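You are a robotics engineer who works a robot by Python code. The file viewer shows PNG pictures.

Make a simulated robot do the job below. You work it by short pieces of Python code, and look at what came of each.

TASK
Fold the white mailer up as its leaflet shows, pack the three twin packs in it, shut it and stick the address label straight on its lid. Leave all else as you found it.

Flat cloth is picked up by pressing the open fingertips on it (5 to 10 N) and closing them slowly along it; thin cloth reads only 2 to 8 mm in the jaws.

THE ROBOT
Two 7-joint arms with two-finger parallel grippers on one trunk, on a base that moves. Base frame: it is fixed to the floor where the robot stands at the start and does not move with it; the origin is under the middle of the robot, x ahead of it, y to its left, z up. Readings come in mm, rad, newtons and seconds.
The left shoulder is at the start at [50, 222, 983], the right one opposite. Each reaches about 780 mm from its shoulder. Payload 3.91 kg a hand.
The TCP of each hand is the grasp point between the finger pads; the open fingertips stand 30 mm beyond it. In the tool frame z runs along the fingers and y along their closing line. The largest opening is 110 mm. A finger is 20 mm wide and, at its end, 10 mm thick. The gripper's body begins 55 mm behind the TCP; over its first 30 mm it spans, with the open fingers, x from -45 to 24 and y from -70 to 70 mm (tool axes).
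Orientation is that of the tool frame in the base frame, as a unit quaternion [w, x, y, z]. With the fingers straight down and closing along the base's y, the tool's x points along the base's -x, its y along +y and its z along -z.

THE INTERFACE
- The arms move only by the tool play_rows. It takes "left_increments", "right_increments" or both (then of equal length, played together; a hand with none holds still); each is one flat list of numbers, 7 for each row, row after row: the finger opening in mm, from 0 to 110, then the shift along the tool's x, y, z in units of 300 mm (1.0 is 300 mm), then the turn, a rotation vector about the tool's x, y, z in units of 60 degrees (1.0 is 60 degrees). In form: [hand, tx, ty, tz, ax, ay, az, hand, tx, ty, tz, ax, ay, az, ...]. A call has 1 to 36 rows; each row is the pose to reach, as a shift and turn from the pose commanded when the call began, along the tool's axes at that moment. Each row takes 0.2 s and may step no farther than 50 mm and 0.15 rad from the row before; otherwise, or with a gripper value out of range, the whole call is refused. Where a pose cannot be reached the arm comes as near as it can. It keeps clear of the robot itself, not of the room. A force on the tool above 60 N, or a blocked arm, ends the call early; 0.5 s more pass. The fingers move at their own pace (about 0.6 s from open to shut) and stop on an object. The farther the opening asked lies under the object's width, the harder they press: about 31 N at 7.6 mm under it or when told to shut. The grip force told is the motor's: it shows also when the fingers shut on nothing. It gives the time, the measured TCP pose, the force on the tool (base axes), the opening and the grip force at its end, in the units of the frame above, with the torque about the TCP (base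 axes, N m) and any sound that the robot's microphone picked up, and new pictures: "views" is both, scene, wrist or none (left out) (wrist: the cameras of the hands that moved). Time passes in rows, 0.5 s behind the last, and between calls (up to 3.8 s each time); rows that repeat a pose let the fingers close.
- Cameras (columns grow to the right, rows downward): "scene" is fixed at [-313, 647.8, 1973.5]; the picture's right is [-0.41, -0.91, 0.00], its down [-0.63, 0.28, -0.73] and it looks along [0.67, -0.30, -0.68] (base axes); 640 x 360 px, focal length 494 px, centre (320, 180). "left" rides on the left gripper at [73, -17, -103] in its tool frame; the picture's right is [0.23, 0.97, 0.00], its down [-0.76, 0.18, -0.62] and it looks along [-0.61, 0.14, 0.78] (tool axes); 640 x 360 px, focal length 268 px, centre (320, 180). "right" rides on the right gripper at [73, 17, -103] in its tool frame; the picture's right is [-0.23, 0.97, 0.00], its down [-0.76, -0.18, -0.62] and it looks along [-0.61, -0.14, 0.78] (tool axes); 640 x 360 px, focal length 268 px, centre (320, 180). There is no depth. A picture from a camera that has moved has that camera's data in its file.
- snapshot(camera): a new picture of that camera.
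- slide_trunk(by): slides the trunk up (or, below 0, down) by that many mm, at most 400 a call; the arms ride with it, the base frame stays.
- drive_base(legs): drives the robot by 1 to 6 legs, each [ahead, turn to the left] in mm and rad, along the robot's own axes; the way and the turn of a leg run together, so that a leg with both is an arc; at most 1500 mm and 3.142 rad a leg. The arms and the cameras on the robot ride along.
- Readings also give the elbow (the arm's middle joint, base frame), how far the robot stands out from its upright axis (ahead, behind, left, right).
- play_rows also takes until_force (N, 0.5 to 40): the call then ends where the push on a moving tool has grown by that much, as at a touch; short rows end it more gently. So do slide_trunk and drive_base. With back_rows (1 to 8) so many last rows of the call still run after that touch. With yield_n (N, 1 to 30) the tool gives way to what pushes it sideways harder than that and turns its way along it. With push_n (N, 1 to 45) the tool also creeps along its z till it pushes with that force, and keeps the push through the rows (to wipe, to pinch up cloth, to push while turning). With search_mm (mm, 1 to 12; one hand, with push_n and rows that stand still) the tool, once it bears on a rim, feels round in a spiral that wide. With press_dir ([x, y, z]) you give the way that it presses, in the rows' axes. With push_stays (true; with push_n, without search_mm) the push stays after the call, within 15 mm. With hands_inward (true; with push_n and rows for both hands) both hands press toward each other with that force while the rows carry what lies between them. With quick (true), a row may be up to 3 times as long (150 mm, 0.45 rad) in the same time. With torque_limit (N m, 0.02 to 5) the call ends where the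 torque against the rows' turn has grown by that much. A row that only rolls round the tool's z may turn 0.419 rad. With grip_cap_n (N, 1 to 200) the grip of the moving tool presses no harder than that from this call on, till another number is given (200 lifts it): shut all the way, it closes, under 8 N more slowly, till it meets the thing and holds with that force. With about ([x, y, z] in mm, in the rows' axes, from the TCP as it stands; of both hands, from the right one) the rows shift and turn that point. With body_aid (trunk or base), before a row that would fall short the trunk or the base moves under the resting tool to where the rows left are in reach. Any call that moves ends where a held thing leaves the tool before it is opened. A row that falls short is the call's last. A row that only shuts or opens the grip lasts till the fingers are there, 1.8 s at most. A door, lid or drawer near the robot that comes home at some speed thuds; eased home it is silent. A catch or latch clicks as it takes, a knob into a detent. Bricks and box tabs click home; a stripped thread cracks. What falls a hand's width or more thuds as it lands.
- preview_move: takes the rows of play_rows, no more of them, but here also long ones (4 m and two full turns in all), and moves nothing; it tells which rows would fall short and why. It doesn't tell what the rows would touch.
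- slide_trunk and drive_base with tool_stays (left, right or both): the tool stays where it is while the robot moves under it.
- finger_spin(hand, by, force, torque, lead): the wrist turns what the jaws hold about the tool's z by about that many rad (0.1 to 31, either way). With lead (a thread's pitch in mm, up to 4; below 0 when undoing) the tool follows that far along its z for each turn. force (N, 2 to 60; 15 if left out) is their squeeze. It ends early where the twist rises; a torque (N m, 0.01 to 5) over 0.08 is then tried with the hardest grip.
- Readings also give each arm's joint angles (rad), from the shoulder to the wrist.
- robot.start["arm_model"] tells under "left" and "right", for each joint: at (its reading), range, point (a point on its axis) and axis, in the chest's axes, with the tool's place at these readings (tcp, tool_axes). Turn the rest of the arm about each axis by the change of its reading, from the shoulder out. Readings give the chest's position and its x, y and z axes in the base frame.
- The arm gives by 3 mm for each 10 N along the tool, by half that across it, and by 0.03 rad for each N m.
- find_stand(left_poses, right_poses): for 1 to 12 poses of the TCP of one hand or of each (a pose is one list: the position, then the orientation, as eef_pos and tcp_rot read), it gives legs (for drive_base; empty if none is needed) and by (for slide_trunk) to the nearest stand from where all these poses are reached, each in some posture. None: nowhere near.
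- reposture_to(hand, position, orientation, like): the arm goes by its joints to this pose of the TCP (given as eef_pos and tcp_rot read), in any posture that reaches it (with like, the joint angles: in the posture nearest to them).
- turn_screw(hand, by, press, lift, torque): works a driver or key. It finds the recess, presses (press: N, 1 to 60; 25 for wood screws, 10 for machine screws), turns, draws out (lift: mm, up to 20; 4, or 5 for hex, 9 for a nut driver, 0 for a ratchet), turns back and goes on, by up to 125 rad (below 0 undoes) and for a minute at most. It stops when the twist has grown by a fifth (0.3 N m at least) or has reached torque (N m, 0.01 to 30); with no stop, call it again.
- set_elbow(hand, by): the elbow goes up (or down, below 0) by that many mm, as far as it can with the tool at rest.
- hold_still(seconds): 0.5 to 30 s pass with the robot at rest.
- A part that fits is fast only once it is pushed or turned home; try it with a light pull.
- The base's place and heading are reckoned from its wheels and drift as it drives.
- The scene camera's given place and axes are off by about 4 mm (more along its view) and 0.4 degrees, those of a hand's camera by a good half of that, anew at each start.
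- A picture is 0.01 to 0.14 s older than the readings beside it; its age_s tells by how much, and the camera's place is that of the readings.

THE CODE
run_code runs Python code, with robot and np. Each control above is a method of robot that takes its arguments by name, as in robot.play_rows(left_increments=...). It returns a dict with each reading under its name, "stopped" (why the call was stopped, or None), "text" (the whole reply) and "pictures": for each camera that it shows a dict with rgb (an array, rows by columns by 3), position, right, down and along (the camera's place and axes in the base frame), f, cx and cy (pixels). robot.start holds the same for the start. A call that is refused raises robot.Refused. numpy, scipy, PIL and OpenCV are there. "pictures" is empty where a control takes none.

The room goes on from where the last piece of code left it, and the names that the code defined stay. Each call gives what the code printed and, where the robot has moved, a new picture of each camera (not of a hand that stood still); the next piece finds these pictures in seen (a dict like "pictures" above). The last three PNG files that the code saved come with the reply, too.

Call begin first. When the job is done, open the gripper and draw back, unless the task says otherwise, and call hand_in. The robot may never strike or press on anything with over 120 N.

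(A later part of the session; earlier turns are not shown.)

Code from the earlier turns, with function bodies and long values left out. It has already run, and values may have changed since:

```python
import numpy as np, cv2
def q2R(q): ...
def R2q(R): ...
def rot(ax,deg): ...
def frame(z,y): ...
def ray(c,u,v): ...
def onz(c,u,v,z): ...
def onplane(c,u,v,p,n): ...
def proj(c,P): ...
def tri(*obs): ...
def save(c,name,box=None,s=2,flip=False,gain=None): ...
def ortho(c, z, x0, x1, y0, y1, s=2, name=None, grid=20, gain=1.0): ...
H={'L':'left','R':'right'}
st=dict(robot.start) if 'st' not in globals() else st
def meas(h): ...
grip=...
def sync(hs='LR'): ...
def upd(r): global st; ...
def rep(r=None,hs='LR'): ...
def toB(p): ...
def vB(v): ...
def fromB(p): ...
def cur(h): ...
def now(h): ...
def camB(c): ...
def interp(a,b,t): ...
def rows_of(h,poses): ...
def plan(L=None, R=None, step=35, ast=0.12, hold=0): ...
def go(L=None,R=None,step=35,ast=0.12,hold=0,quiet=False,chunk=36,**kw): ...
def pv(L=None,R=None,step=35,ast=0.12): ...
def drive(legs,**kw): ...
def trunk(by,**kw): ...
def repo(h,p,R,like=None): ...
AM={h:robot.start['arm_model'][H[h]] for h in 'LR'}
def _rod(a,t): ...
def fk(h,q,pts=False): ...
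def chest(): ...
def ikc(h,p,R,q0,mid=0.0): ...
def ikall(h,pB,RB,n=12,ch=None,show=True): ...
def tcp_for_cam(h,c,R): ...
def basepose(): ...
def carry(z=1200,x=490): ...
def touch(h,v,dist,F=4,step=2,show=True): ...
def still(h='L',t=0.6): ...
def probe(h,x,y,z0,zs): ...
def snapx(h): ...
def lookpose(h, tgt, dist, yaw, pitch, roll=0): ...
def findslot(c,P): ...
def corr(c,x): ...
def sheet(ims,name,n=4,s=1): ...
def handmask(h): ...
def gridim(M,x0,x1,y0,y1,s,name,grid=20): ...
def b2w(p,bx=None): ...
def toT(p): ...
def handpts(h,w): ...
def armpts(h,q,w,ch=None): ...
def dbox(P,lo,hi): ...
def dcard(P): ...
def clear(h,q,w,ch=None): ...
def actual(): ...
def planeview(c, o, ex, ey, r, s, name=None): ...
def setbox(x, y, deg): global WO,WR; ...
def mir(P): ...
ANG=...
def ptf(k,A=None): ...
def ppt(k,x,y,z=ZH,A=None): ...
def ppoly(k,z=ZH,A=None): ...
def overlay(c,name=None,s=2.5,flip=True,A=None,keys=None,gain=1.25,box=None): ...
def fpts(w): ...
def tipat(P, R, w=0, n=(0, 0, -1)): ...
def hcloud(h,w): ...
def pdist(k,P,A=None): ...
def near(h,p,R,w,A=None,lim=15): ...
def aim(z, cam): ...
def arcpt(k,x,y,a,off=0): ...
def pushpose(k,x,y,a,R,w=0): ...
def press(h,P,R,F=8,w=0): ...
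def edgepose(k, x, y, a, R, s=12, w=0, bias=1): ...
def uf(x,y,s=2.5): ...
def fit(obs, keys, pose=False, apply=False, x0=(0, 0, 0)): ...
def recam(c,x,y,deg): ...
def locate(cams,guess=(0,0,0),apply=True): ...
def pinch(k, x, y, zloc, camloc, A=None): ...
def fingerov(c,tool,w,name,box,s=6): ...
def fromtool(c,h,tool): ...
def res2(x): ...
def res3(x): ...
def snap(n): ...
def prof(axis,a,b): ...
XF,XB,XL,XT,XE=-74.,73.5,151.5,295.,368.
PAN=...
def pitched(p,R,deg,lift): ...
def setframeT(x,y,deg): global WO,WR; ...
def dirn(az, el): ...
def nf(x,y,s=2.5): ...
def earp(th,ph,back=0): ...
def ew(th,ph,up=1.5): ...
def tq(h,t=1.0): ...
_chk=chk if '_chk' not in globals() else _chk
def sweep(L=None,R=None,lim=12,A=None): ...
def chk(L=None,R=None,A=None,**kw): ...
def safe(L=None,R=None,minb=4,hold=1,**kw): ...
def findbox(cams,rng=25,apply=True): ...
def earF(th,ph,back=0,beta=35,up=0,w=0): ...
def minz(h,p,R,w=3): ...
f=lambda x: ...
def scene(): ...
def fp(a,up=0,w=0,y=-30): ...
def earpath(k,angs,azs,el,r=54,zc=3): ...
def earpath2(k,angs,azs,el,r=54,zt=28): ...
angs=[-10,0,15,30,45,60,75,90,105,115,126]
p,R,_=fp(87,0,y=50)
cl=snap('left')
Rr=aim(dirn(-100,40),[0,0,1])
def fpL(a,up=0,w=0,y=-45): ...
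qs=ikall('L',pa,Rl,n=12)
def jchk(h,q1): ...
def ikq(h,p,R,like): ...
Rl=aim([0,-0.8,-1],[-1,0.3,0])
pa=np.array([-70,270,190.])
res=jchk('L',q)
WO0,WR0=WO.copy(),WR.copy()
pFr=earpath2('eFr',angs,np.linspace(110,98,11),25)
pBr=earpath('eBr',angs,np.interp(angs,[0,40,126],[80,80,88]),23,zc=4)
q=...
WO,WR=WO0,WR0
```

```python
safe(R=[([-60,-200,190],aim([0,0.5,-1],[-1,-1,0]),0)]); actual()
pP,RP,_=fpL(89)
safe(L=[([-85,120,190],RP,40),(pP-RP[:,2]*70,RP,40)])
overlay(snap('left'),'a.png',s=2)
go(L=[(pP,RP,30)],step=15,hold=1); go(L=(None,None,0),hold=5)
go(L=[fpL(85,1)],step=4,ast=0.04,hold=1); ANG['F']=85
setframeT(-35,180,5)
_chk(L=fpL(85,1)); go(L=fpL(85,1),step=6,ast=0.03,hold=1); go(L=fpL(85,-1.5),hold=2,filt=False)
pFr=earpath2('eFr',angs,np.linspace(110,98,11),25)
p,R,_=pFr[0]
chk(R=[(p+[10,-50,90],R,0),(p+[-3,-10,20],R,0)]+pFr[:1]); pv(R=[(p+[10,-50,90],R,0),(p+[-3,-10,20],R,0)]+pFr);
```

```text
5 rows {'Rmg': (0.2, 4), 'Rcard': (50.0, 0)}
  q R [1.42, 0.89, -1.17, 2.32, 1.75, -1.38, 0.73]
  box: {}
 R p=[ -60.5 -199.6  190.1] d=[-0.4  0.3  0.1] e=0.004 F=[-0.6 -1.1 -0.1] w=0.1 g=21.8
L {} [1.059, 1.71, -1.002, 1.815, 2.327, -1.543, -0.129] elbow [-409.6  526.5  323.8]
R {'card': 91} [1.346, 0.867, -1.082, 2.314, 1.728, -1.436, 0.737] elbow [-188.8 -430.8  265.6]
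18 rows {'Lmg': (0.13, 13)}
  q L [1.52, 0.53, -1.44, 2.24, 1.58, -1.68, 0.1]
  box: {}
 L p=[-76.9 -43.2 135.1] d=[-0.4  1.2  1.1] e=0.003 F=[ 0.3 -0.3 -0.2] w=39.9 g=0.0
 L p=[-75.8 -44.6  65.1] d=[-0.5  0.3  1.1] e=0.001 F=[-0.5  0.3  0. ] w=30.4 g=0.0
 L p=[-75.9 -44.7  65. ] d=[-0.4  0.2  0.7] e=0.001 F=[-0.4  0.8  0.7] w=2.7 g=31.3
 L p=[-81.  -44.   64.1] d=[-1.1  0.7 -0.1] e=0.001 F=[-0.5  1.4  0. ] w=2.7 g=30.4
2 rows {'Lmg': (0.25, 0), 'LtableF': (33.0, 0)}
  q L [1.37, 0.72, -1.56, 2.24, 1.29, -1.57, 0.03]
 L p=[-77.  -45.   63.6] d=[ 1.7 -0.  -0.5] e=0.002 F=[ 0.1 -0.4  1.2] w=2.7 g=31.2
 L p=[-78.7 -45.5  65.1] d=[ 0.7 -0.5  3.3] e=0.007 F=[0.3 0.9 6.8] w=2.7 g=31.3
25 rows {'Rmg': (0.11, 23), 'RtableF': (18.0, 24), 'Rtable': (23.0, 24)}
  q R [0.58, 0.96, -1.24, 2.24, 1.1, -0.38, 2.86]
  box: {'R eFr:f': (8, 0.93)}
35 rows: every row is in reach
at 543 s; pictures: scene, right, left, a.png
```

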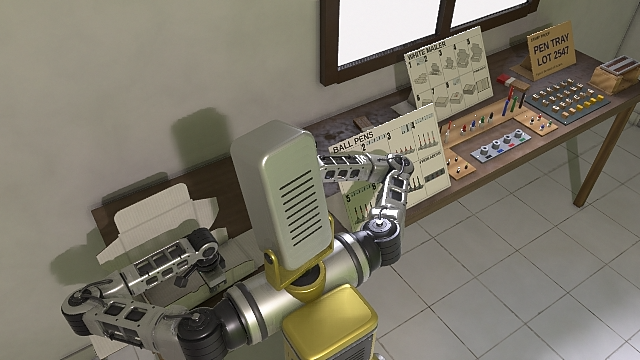

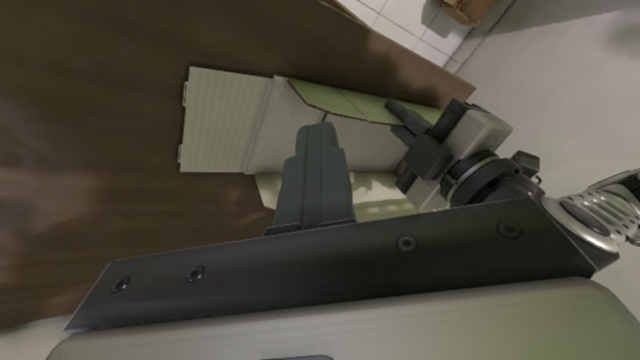

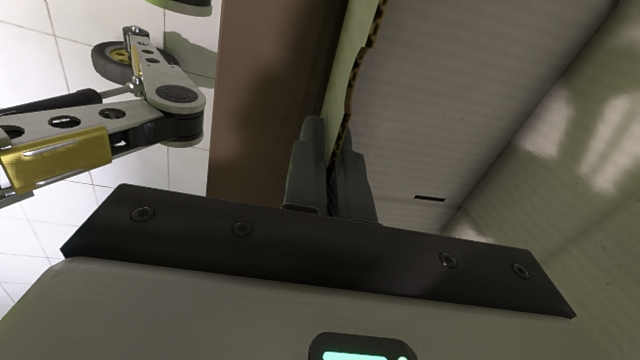

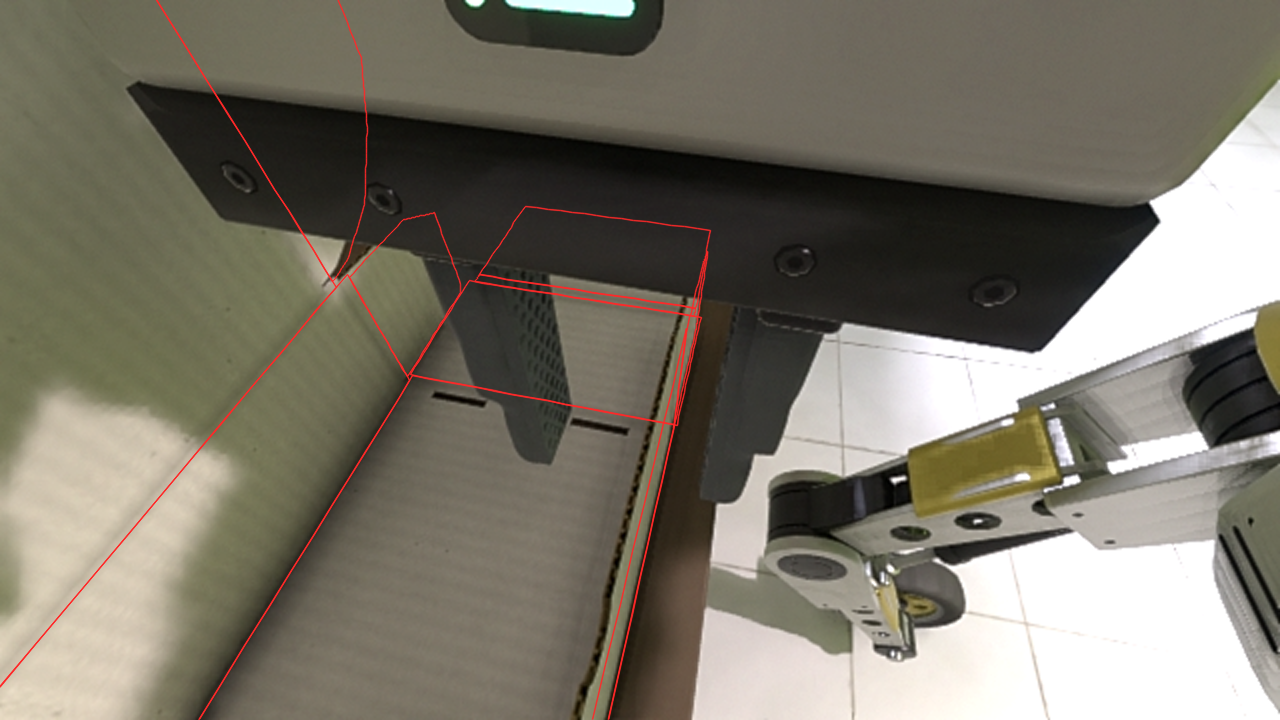

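```python
go(L=fpL(85,-0.5),hold=1,filt=False)
safe(R=[(p+[10,-50,90],R,0)]); actual()
locate([snap('right')])
pFr=earpath2('eFr',angs,np.linspace(110,98,11),25); p,R,_=pFr[0]
safe(R=[(p+[-3,-10,20],R,0)]+pFr[:1]); actual()
r=go(R=pFr[1:],step=5,until_force=4,filt=False); tq('R',2); actual()
c2=snap('right')
if not r['stopped']: go(R=pFr[-2:4:-1],step=6,hold=2)
ANG.update(eFr=89)
sheet([overlay(c2,s=2,flip=False,A={**ANG,'eFr':126}),overlay(snap('right'),s=2,flip=False)],'a.png',1,1)
```

```text
L p=[-78.6 -45.6  65.1] d=[ 0.8 -0.6  2.3] e=0.007 F=[-0.3  0.9  4.3] w=2.7 g=31.2
21 rows {'Rmg': (0.14, 20)}
  q R [0.93, 1.22, -1.29, 2.37, 1.6, -0.4, 2.69]
  box: {}
 R p=[ -97.9 -238.3  132. ] d=[-0.2  0.2  1.3] e=0.003 F=[ 0.7 -0.3  0.7] w=0.1 g=21.8
L {'tableF': 33} [1.333, 0.719, -1.522, 2.232, 1.274, -1.592, 0.021] elbow [-165.3  415.4  248.4]
R {'card': 90} [0.908, 1.215, -1.258, 2.375, 1.592, -0.41, 2.7] elbow [-296.  -485.5  238.3]
box [2.03, -0.72, -0.1] n 2 res 0.7
box in table frame [-32.9 179.5   0. ] 4.9
4 rows {'Rmg': (0.13, 2), 'RtableF': (18.0, 3), 'Rtable': (23.0, 3)}
  q R [0.58, 0.96, -1.23, 2.23, 1.11, -0.38, 2.85]
  box: {'R eFr:f': (8, 0.62)}
 R p=[-106.6 -188.9   39.8] d=[ 0.7 -0.3 -0.2] e=0.005 F=[ 0.  -0.3 -0.3] w=0.1 g=21.8
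L {'tableF': 33} [1.33, 0.719, -1.524, 2.231, 1.269, -1.588, 0.021] elbow [-164.8  414.1  252.7]
R {'card': 80, 'tableF': 17, 'table': 22} [0.588, 0.956, -1.239, 2.227, 1.101, -0.382, 2.859] elbow [-281.  -445.1  154.2]
 R p=[ -29.2 -117.    46.2] d=[ 1.  -0.9 -0.2] e=0.007 F=[-0.6 -1.6 -1.2] w=0.1 g=21.9
t 558.4 F [-0.2  0.3 -0.5] T [-0.017, 0.014, -0.02]
L {'tableF': 34} [1.328, 0.717, -1.525, 2.232, 1.265, -1.588, 0.024] elbow [-164.8  414.1  252.7]
R {'card': 39, 'tableF': 25, 'table': 29} [0.794, 0.588, -1.222, 1.822, 1.606, -0.609, 2.381] elbow [-205.2 -362.5  133.4]
 R p=[ -41.7 -173.4   44.3] d=[-0.6 -0.4 -1. ] e=0.005 F=[-0.9 -0.1 -0.6] w=0.1 g=21.3
at 562 s; pictures: scene, right, a.png
```

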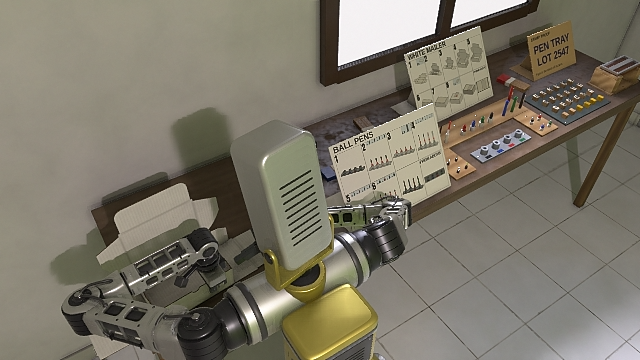

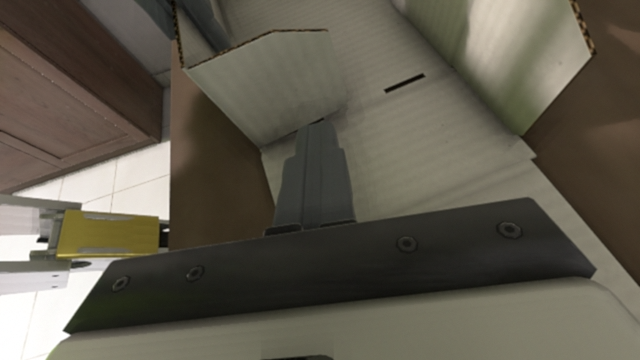

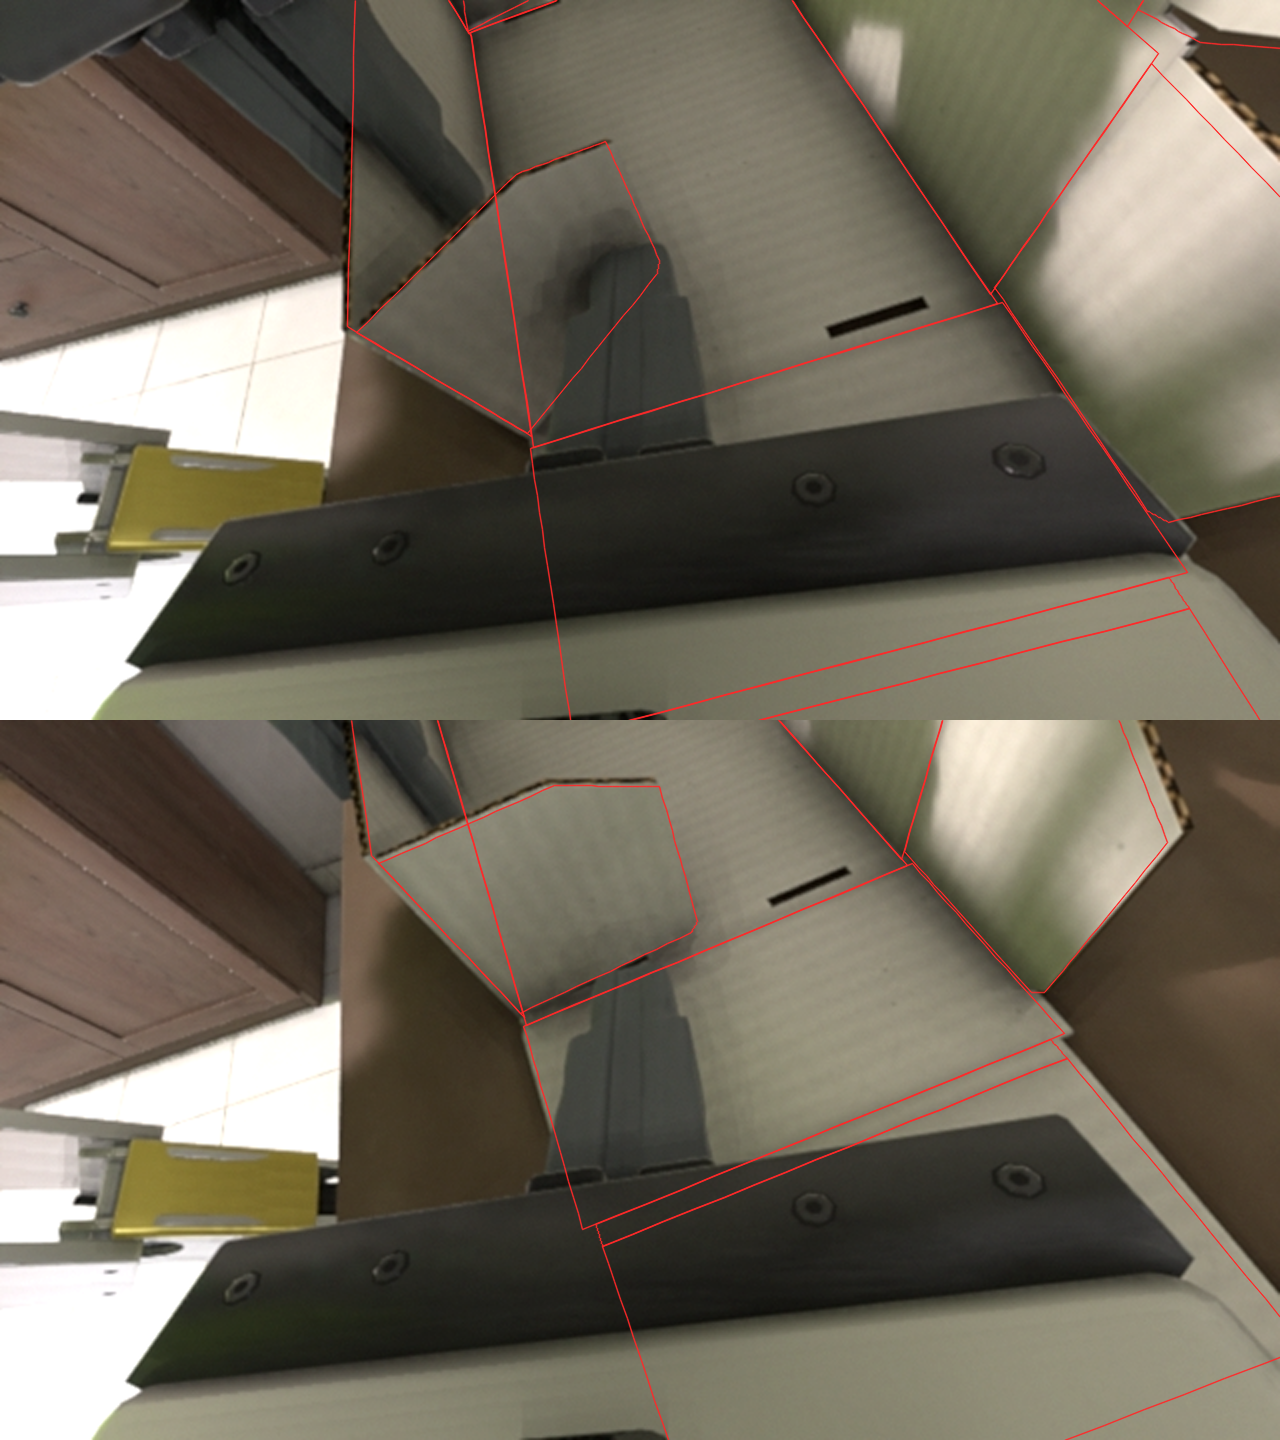

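```python
ANG.update(eFr=91,B=87)
p,R=cur('R'); safe(R=[(p+[-30,-30,20],R,0),(p+[-60,-40,80],R,0)])
pl,Rl_=cur('L')
setframeT(-52,182,-16)
_chk(L=(pl+[0,0,1.5],Rl_,0)); go(L=(pl+[0,0,2],Rl_,0),step=6,ast=0.03,hold=1); go(L=(pl,Rl_,0),hold=2,filt=False)
locate([snap('right')]); overlay(snap('right'),'a.png',s=2,flip=False)
pBr=earpath2('eBr',angs,np.interp(angs,[0,40,126],[80,80,88]),22,zt=22)
for a,w in zip(angs,pBr): print(a,w[0],near('R',*w,{**ANG,'eBr':max(a,0)},8),minz('R',*w))
p,R,_=pBr[0]; Ra=aim(dirn(-100,23),[0,0,1])
wp=[(tipat([0,-205,35],Ra),Ra,0),(tipat([105,-205,28],Ra),Ra,0),(p+[3,0,0],R,0)]
chk(R=wp); _chk(R=wp+pBr); pv(R=wp+pBr);
```

```text
4 rows {'Rmg': (0.2, 3), 'Rcard': (47.0, 0), 'RtableF': (34.0, 0), 'Rtable': (38.0, 0)}
  q R [0.77, 1.07, -1.1, 2.31, 1.61, -0.55, 2.61]
  box: {}
 R p=[-102.3 -214.4  124.4] d=[-0.9 -0.9 -0.6] e=0.004 F=[ 0.6 -0.2  0.1] w=0.1 g=21.5
4 rows {'Lmg': (0.12, 3), 'LtableF': (32.0, 0)}
  q L [1.38, 0.9, -1.6, 2.39, 1.27, -1.51, -0.35]
 L p=[-79.5 -46.5  63.6] d=[ 1.8 -2.1 -1.2] e=0.004 F=[0.2 0.7 3.2] w=2.7 g=30.9
 L p=[-79.4 -46.3  63.3] d=[ 1.9 -1.8  0.5] e=0.005 F=[-0.2  3.2  8.4] w=2.7 g=31.5
few [[  39. -109.]] [[  40.3 -108.2]]
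-10 [ 100.6 -190.5   34.1] {} 14.0
0 [  92.  -193.4   34.6] {'eBr:f': 0} 14.0
15 [  77.7 -194.8   35.3] {'eBr:f': 0} 15.0
30 [  62.9 -192.1   36.1] {'eBr:f': 0} 16.0
45 [  48.7 -185.2   36.8] {'eBr:f': 0} 16.0
60 [  36.4 -174.3   37.4] {'eBr:f': 0} 17.0
75 [  27.6 -160.1   37.8] {'eBr:f': 0} 17.0
90 [  23.3 -145.9   38. ] {'eBr:f': 0} 18.0
105 [  22.4 -133.7   38. ] {'eBr:f': 0} 18.0
115 [  23.3 -125.4   38. ] {'eBr:f': 0} 17.0
126 [  26.  -116.4   37.8] {'eBr:f': 0} 17.0
10 rows {'Rmg': (0.03, 2), 'Rcard': (10.0, 9), 'RtableF': (14.0, 9), 'Rtable': (13.0, 9)}
  q R [0.53, 0.62, -0.78, 1.67, 1.8, -0.89, 2.01]
  box: {'R eBr:f': (12, 1.0)}
21 rows {'Rmg': (0.03, 2), 'Rcard': (10.0, 9), 'RtableF': (14.0, 10), 'Rtable': (13.0, 10)}
  q R [0.41, 0.47, -0.88, 1.92, 1.17, -0.7, 2.57]
21 rows: every row is in reach
at 567 s; pictures: scene, right, left, a.png
```

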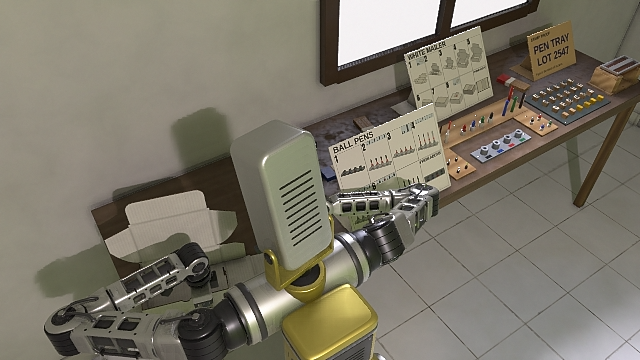

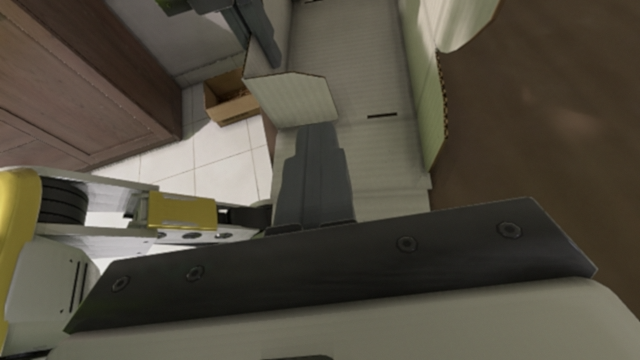

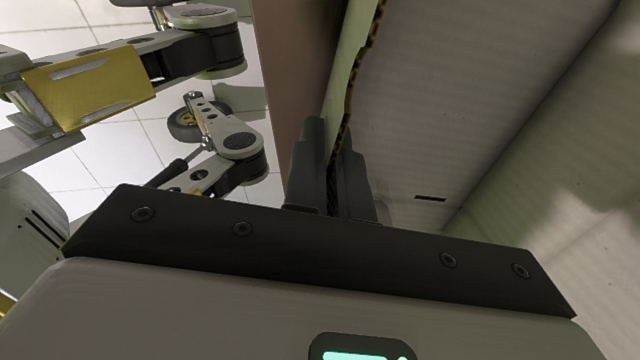

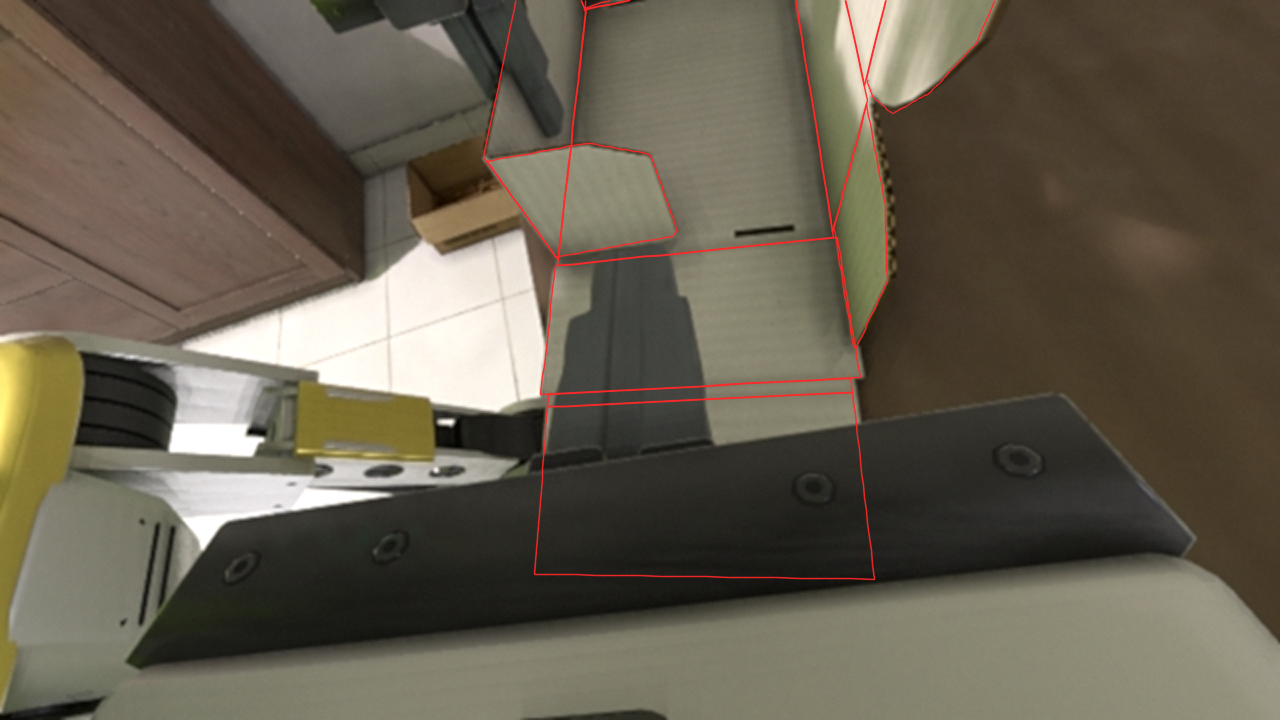

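```python
go(L=(pl+[0,0,1.5],Rl_,0),hold=2,filt=False)
for az0,el in ((84,22),(88,22),(88,30),(92,26)):
    pBr=earpath2('eBr',angs,np.interp(angs,[0,40,126],[az0,az0,90]),el,zt=22)
    p,R,_=pBr[0]; Ra=aim(dirn(-95,el),[0,0,1])
    wp=[(tipat([-10,-200,45],Ra),Ra,0),(tipat([95,-200,28],Ra),Ra,0),(p+[3,-6,0],R,0)]
    print(az0,el,[near('R',*w,{**ANG,'eBr':max(a,0)},6) for a,w in list(zip(angs,pBr))[::2]]); _chk(R=wp+pBr)
```

```text
L p=[-79.3 -46.4  63.5] d=[ 2.  -2.  -0.8] e=0.003 F=[0.8 0.2 2.9] w=2.7 g=30.9
84 22 [{}, {'eBr:f': 0}, {'eBr:f': 0}, {'eBr:f': 0}, {'eBr:f': 0}, {'eBr:f': 0}]
19 rows {'Rmg': (0.06, 1), 'Rcard': (11.0, 7), 'RtableF': (14.0, 8), 'Rtable': (13.0, 8)}
  q R [0.44, 0.5, -0.94, 1.94, 1.1, -0.64, 2.68]
88 22 [{}, {'eBr:f': 0}, {'eBr:f': 0}, {'eBr:f': 0}, {'eBr:f': 0}, {'eBr:f': 0}]
19 rows {'Rmg': (0.06, 1), 'Rcard': (19.0, 7), 'RtableF': (14.0, 8), 'Rtable': (13.0, 7)}
  q R [0.45, 0.5, -0.95, 1.94, 1.1, -0.63, 2.68]
88 30 [{'eBr:f': 5}, {'eBr:f': 0}, {'eBr:f': 0}, {'eBr:f': 0}, {'eBr:f': 0}, {'eBr:f': 0}]
19 rows {'Rmg': (0.03, 1), 'Rcard': (28.0, 7), 'RtableF': (14.0, 7), 'Rtable': (26.0, 7)}
  q R [0.4, 0.39, -0.81, 1.97, 0.95, -0.93, 2.75]
92 26 [{'eBr:f': 4}, {'eBr:f': 0}, {'eBr:f': 0}, {'eBr:f': 0}, {'eBr:f': 0}, {'eBr:f': 0}]
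18 rows {'Rmg': (0.03, 1), 'Rcard': (29.0, 6), 'RtableF': (14.0, 7), 'Rtable': (20.0, 7)}
  q R [0.41, 0.45, -0.87, 1.96, 1.02, -0.79, 2.72]
at 567 s; pictures: scene
```

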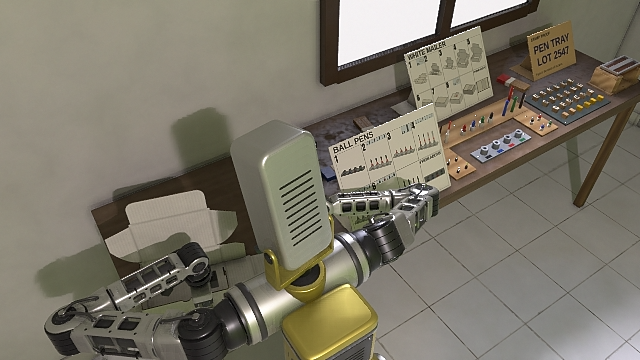

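```python
az0,el=88,30
pBr=earpath2('eBr',angs,np.interp(angs,[0,40,126],[az0,az0,90]),el,zt=22)
p,R,_=pBr[0]; Ra=aim(dirn(-95,el),[0,0,1])
def cardok(lim=14):
    d=clear('R',st['right_joint angles'],grip['R'])[0]['card']; print('card',round(d))
    if d<lim: raise RuntimeError('card near')
safe(R=[(tipat([-10,-200,45],Ra),Ra,0)]); cardok()
go(R=[(tipat([50,-200,35],Ra),Ra,0)],step=20); cardok()
go(R=[(tipat([95,-200,28],Ra),Ra,0)],step=15); cardok()
go(R=[(p+[4,-6,0],R,0)],step=10,hold=1); cardok()
r=go(R=pBr,step=5,until_force=4,filt=False); tq('R',2); actual()
c2=snap('right')
if not r['stopped']: go(R=pBr[-2:4:-1],step=6,hold=2)
ANG.update(eBr=89,B=89)
sheet([overlay(c2,s=2,flip=False,A={**ANG,'eBr':126}),overlay(snap('right'),s=2,flip=False)],'a.png',1,1)
```

```text
2 rows {'Rmg': (0.03, 1), 'RtableF': (45.0, 1), 'Rtable': (57.0, 1)}
  q R [0.25, 0.86, -0.77, 2.38, 0.95, -0.76, 2.97]
  box: {}
 R p=[ -11.5 -225.6   67.2] d=[ 0.5  0.2 -1. ] e=0.002 F=[-0.3  0.4 -0.1] w=0.1 g=21.7
card 108
 R p=[  48.7 -226.1   59.9] d=[ 0.6 -0.2  0.9] e=0.002 F=[-1.2 -0.5 -0.2] w=0.1 g=21.7
card 67
 R p=[  92.5 -223.8   50.7] d=[-0.2  1.5 -0.7] e=0.002 F=[0.7 0.3 0.2] w=0.1 g=21.2
card 37
 R p=[  99.8 -194.    38. ] d=[-0.4  0.8  0.1] e=0.003 F=[-0.2 -0.2  0.2] w=0.1 g=21.7
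card 29
 R p=[  25.2 -116.8   42.6] d=[ 0.7 -1.6  1. ] e=0.002 F=[ 0.1 -0.9  0.3] w=0.1 g=21.6
t 581.4 F [ 1.1 -1.2  1.6] T [0.012, -0.019, -0.01]
L {'tableF': 34} [1.346, 0.892, -1.566, 2.389, 1.276, -1.525, -0.347] elbow [-198.5  450.3  260.8]
R {'card': 64, 'tableF': 20, 'table': 32} [0.443, 0.435, -0.869, 1.983, 0.962, -0.888, 2.796] elbow [-263.6 -322.9   63.8]
 R p=[  33.9 -174.7   42.3] d=[-0.1 -0.2  0.8] e=0.002 F=[ 1.  -0.3 -0.2] w=0.1 g=21.2
at 585 s; pictures: scene, right, a.png
```

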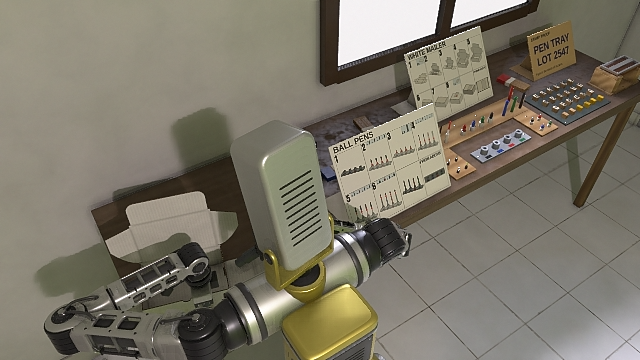

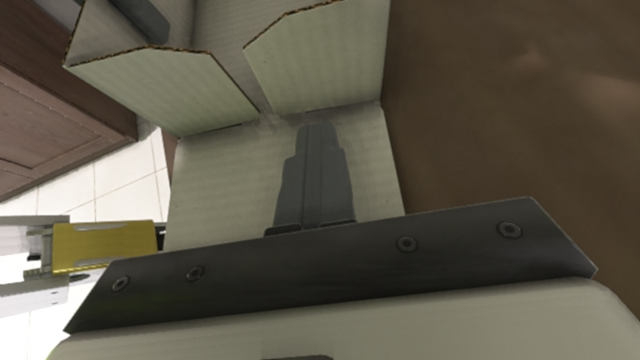

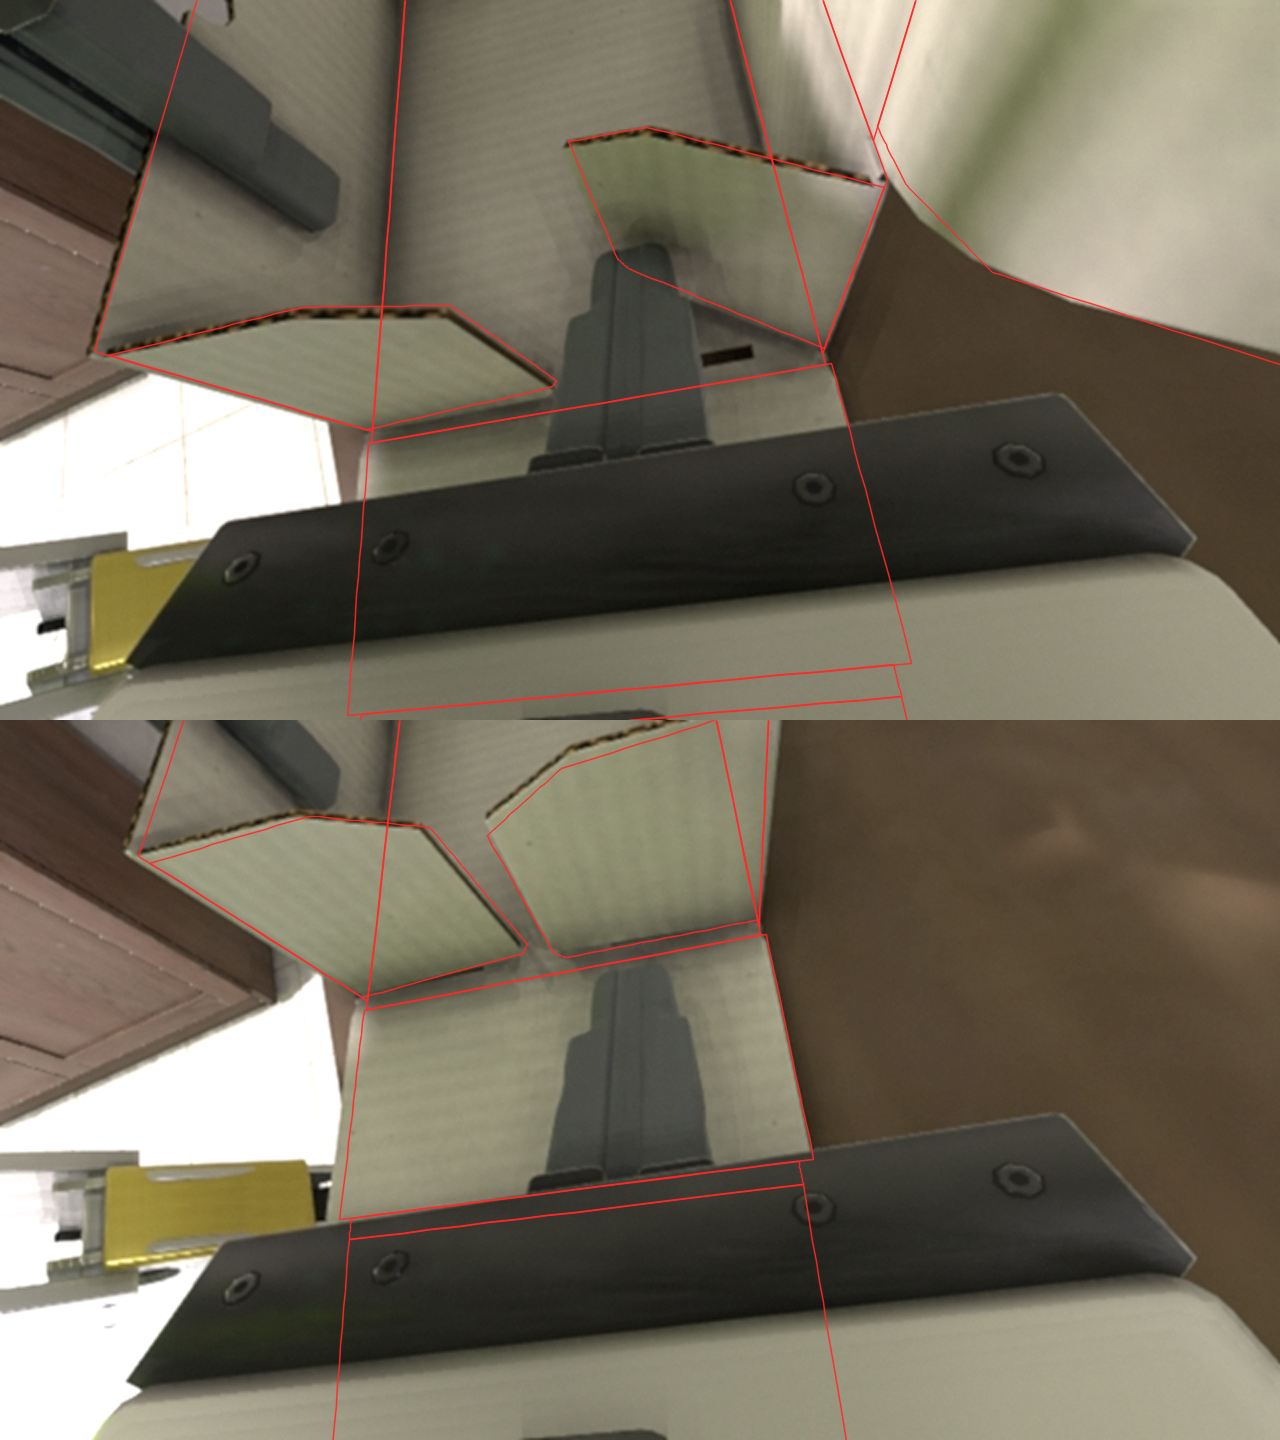

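```python
ANG.update(eBr=90,B=87,eFr=90)
p,R=cur('R'); safe(R=[(p+[-30,-25,25],R,0),(p+[-60,-30,100],aim(dirn(-95,45),[0,0,1]),0)]); cardok()
setframeT(-50,135,0)
safe(R=[([-50,-230,170],aim([0,0.6,-1],[-1,0,0]),40)]); cardok()
go(L=(pl+[0,0,3],Rl_,0),step=6,ast=0.03,hold=1); go(L=(pl+[2,0,2],Rl_,0),hold=1,filt=False)
go(L=(None,None,30),hold=3); ANG['F']=90
p,R=cur('L'); go(L=(p-R[:,2]*70,R,40),step=20,quiet=True)
findbox([snap('left'),snap('right')],rng=8)
overlay(snap('right'),'a.png',s=2.5);
```

```text
5 rows {'Rmg': (0.03, 3), 'RtableF': (30.0, 0), 'Rtable': (42.0, 0)}
  q R [0.31, 0.12, -0.43, 2.48, 0.78, -1.89, 2.97]
  box: {}
 R p=[ -25.5 -203.   143. ] d=[0.3 1.1 1.1] e=0.003 F=[-0.2 -1.2 -0.3] w=0.1 g=21.8
card 94
16 rows {'Rmg': (0.05, 0), 'Rcard': (55.0, 5), 'Rtable': (39.0, 3)}
  q R [0.91, 0.79, -0.69, 2.22, 1.6, -1.61, 1.24]
  box: {}
 R p=[ -51.4 -231.6  171.3] d=[-1.  -1.1  0.9] e=0.003 F=[-0.5 -0.7  0.8] w=39.5 g=0.0
card 61
 L p=[-82.2 -46.3  65.9] d=[-0.6 -1.3  0.1] e=0.002 F=[ 0.5 -0.5  0.6] w=2.7 g=31.3
 L p=[-79.8 -44.4  64.1] d=[-0.4  0.  -0.7] e=0.005 F=[ 0.8 -0.  -1.1] w=2.7 g=30.6
 L p=[-79.7 -44.3  63.9] d=[-0.2  0.1 -0.6] e=0.004 F=[ 0.4  0.7 -0.2] w=29.5 g=0.1
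no slots
at 596 s; pictures: scene, right, left, a.png
```

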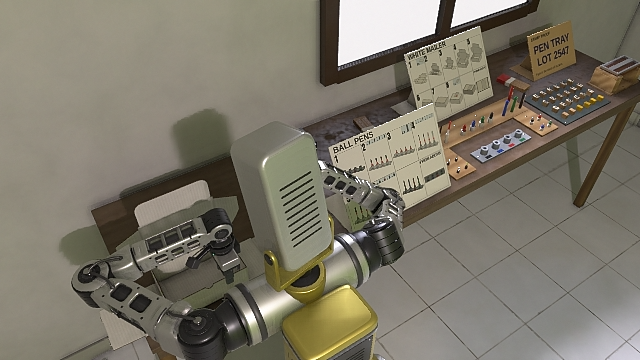

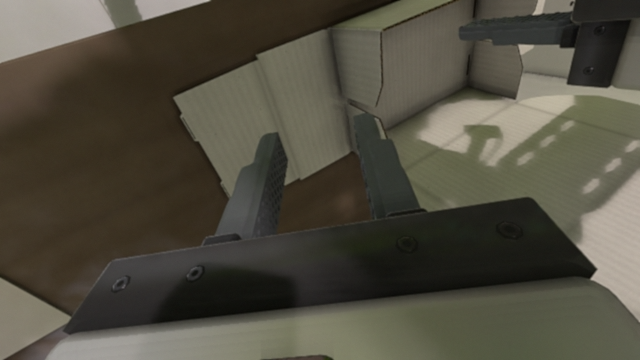

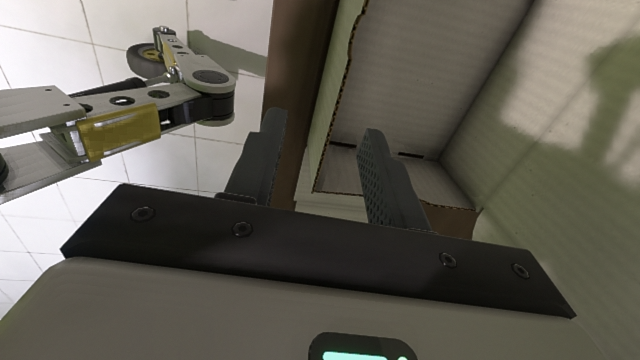

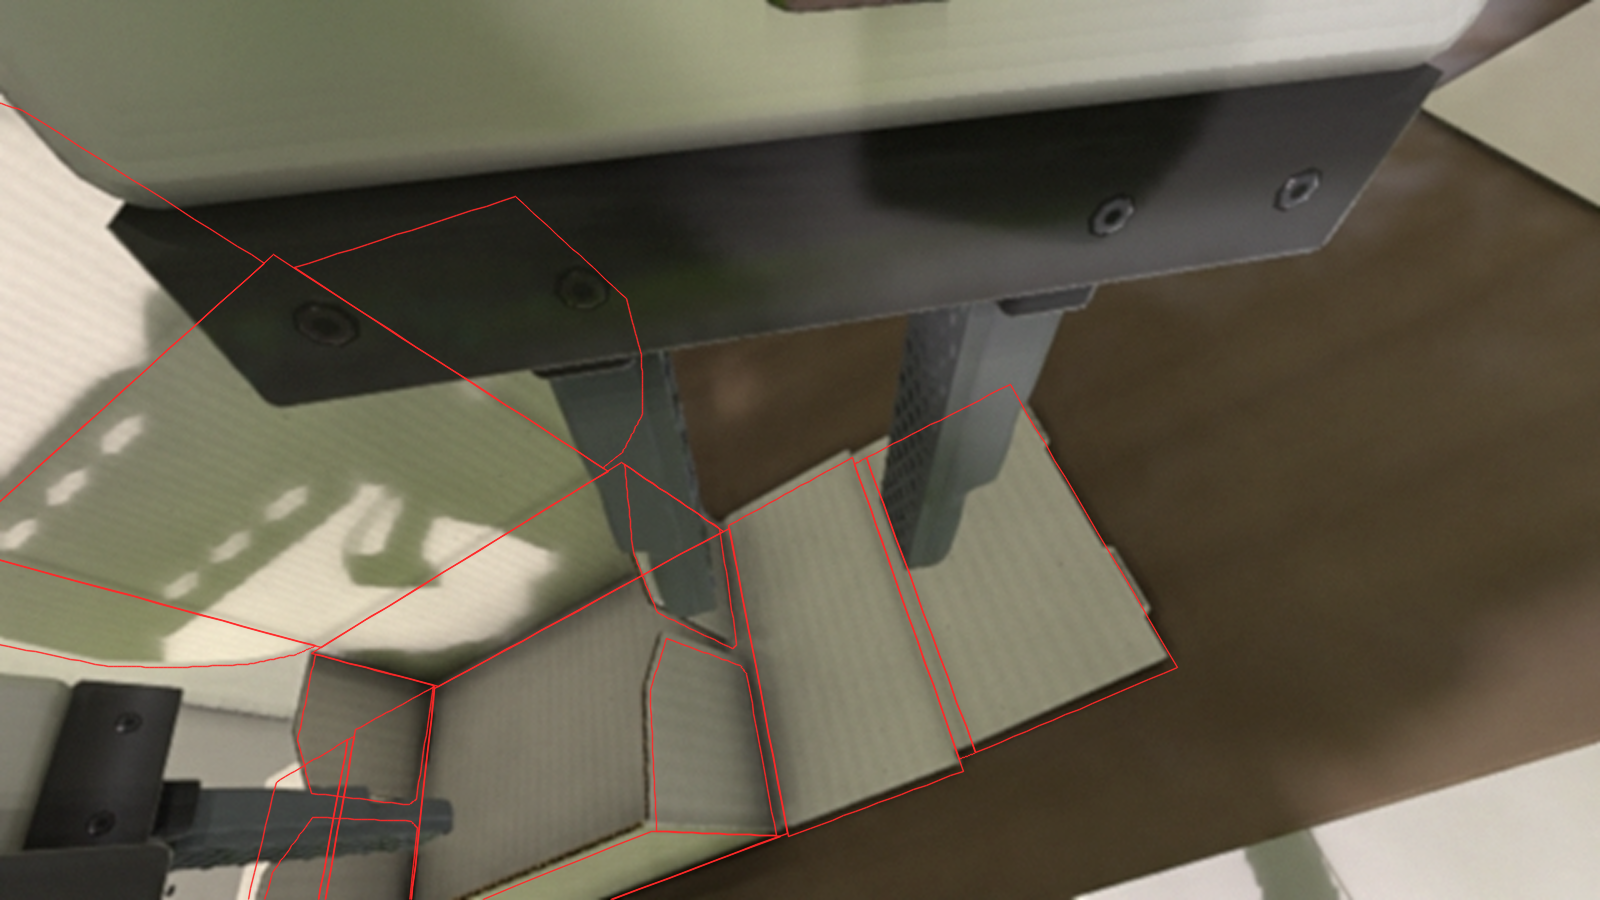

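```python
import inspect
for k,v in PAN.items(): print(k,v, round(ANG[k],1))
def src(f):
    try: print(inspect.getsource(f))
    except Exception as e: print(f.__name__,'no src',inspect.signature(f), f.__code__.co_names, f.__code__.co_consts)
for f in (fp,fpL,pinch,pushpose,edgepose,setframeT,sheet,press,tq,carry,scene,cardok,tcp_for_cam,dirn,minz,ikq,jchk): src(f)
print(cur('L'),cur('R'))
cl=snap('left'); cr=snap('right'); cs=scene()
save(cl,'a.png',s=2); save(cr,'b.png',s=2); save(cs,'c.png',s=2)
```

```text
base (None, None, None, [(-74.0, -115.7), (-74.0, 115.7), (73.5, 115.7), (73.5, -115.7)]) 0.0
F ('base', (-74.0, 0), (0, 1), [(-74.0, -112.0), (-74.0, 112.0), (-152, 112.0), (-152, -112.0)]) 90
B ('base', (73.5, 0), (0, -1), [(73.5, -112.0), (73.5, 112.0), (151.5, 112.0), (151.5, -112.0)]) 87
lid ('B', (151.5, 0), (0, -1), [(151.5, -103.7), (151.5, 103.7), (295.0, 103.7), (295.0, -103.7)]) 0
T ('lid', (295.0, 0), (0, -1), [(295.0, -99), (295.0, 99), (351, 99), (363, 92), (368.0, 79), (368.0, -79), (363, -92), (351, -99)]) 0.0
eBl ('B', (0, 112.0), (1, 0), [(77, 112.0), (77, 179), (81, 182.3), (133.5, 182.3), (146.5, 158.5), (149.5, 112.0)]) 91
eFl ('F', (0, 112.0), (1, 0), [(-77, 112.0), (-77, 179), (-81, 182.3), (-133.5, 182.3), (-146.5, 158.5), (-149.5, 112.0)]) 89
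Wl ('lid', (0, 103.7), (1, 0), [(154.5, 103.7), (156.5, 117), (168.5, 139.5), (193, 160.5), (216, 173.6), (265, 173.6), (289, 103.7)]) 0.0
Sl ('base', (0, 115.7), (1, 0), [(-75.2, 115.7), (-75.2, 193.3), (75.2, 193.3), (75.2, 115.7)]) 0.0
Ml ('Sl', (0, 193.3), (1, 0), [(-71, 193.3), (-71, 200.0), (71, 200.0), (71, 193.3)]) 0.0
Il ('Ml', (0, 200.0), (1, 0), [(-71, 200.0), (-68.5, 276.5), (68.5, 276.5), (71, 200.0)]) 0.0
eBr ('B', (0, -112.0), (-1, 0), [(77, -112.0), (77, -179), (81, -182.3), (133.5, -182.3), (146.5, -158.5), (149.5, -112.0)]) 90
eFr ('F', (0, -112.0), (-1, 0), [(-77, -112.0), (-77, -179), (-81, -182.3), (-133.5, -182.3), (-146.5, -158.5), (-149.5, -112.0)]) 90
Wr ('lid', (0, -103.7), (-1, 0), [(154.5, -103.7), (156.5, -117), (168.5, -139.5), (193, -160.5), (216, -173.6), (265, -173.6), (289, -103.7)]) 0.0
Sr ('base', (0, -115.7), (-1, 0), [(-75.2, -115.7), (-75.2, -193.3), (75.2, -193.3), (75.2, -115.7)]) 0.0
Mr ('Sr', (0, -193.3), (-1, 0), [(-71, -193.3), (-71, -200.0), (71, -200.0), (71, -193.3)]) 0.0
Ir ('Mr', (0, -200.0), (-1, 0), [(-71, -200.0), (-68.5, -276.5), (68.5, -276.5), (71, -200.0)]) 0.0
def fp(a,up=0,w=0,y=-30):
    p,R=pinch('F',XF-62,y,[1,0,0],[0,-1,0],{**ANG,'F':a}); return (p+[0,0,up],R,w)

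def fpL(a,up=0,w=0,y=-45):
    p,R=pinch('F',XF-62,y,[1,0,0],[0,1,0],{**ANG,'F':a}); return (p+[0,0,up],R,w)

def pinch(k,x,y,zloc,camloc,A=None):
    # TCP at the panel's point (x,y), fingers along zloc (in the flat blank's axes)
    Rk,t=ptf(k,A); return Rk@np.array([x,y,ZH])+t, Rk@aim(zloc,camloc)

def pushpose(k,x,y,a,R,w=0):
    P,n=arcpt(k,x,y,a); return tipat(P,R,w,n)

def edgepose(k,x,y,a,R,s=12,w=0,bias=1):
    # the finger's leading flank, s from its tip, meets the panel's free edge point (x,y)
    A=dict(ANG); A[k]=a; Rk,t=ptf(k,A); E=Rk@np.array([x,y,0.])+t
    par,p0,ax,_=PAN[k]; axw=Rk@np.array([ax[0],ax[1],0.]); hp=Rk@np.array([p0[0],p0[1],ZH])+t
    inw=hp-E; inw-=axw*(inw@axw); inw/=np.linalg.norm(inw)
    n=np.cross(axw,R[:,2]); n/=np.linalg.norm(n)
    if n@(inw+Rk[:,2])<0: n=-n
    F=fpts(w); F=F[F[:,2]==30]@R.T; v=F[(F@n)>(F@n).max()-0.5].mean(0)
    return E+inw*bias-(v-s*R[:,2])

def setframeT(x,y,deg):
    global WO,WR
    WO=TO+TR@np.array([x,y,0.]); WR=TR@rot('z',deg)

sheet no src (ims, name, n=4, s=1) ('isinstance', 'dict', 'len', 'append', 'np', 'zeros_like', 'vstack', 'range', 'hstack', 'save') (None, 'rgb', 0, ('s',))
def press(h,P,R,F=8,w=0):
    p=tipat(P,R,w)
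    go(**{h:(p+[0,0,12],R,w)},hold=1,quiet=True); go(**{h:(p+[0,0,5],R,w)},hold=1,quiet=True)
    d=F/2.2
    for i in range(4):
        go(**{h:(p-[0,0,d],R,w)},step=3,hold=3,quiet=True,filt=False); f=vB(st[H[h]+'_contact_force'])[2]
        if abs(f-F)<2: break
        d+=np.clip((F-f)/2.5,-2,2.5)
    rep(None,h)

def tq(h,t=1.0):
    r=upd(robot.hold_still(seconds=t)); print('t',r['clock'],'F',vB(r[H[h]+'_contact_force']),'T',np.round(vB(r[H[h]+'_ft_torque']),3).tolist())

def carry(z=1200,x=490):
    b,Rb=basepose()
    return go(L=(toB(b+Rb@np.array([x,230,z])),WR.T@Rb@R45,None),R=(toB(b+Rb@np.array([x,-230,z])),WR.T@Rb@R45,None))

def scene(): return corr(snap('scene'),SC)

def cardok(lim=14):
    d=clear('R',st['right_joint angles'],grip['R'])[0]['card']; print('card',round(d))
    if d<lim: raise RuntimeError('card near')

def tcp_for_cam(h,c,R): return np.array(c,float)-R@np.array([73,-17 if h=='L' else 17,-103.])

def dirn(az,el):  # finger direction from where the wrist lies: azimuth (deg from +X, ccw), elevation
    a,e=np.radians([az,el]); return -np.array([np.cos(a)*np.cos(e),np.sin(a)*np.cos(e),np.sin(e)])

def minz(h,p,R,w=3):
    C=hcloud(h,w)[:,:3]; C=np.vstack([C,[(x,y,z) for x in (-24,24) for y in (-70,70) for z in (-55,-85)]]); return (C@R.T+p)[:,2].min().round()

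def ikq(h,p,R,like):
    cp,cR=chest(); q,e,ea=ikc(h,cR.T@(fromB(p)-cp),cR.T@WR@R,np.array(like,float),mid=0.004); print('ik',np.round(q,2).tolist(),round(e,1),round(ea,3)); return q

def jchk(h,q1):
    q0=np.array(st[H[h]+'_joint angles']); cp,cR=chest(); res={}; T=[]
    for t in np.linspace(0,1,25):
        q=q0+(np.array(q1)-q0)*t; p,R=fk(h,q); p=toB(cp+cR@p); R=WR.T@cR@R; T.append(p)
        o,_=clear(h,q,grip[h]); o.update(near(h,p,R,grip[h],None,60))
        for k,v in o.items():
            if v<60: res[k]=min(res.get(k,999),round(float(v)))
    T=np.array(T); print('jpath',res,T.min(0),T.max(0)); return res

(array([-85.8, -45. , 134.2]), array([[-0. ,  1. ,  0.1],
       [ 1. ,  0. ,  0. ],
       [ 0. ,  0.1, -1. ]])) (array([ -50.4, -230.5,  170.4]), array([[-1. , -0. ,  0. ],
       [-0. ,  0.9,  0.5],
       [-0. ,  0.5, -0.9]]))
at 596 s; pictures: a.png, b.png, c.png
```

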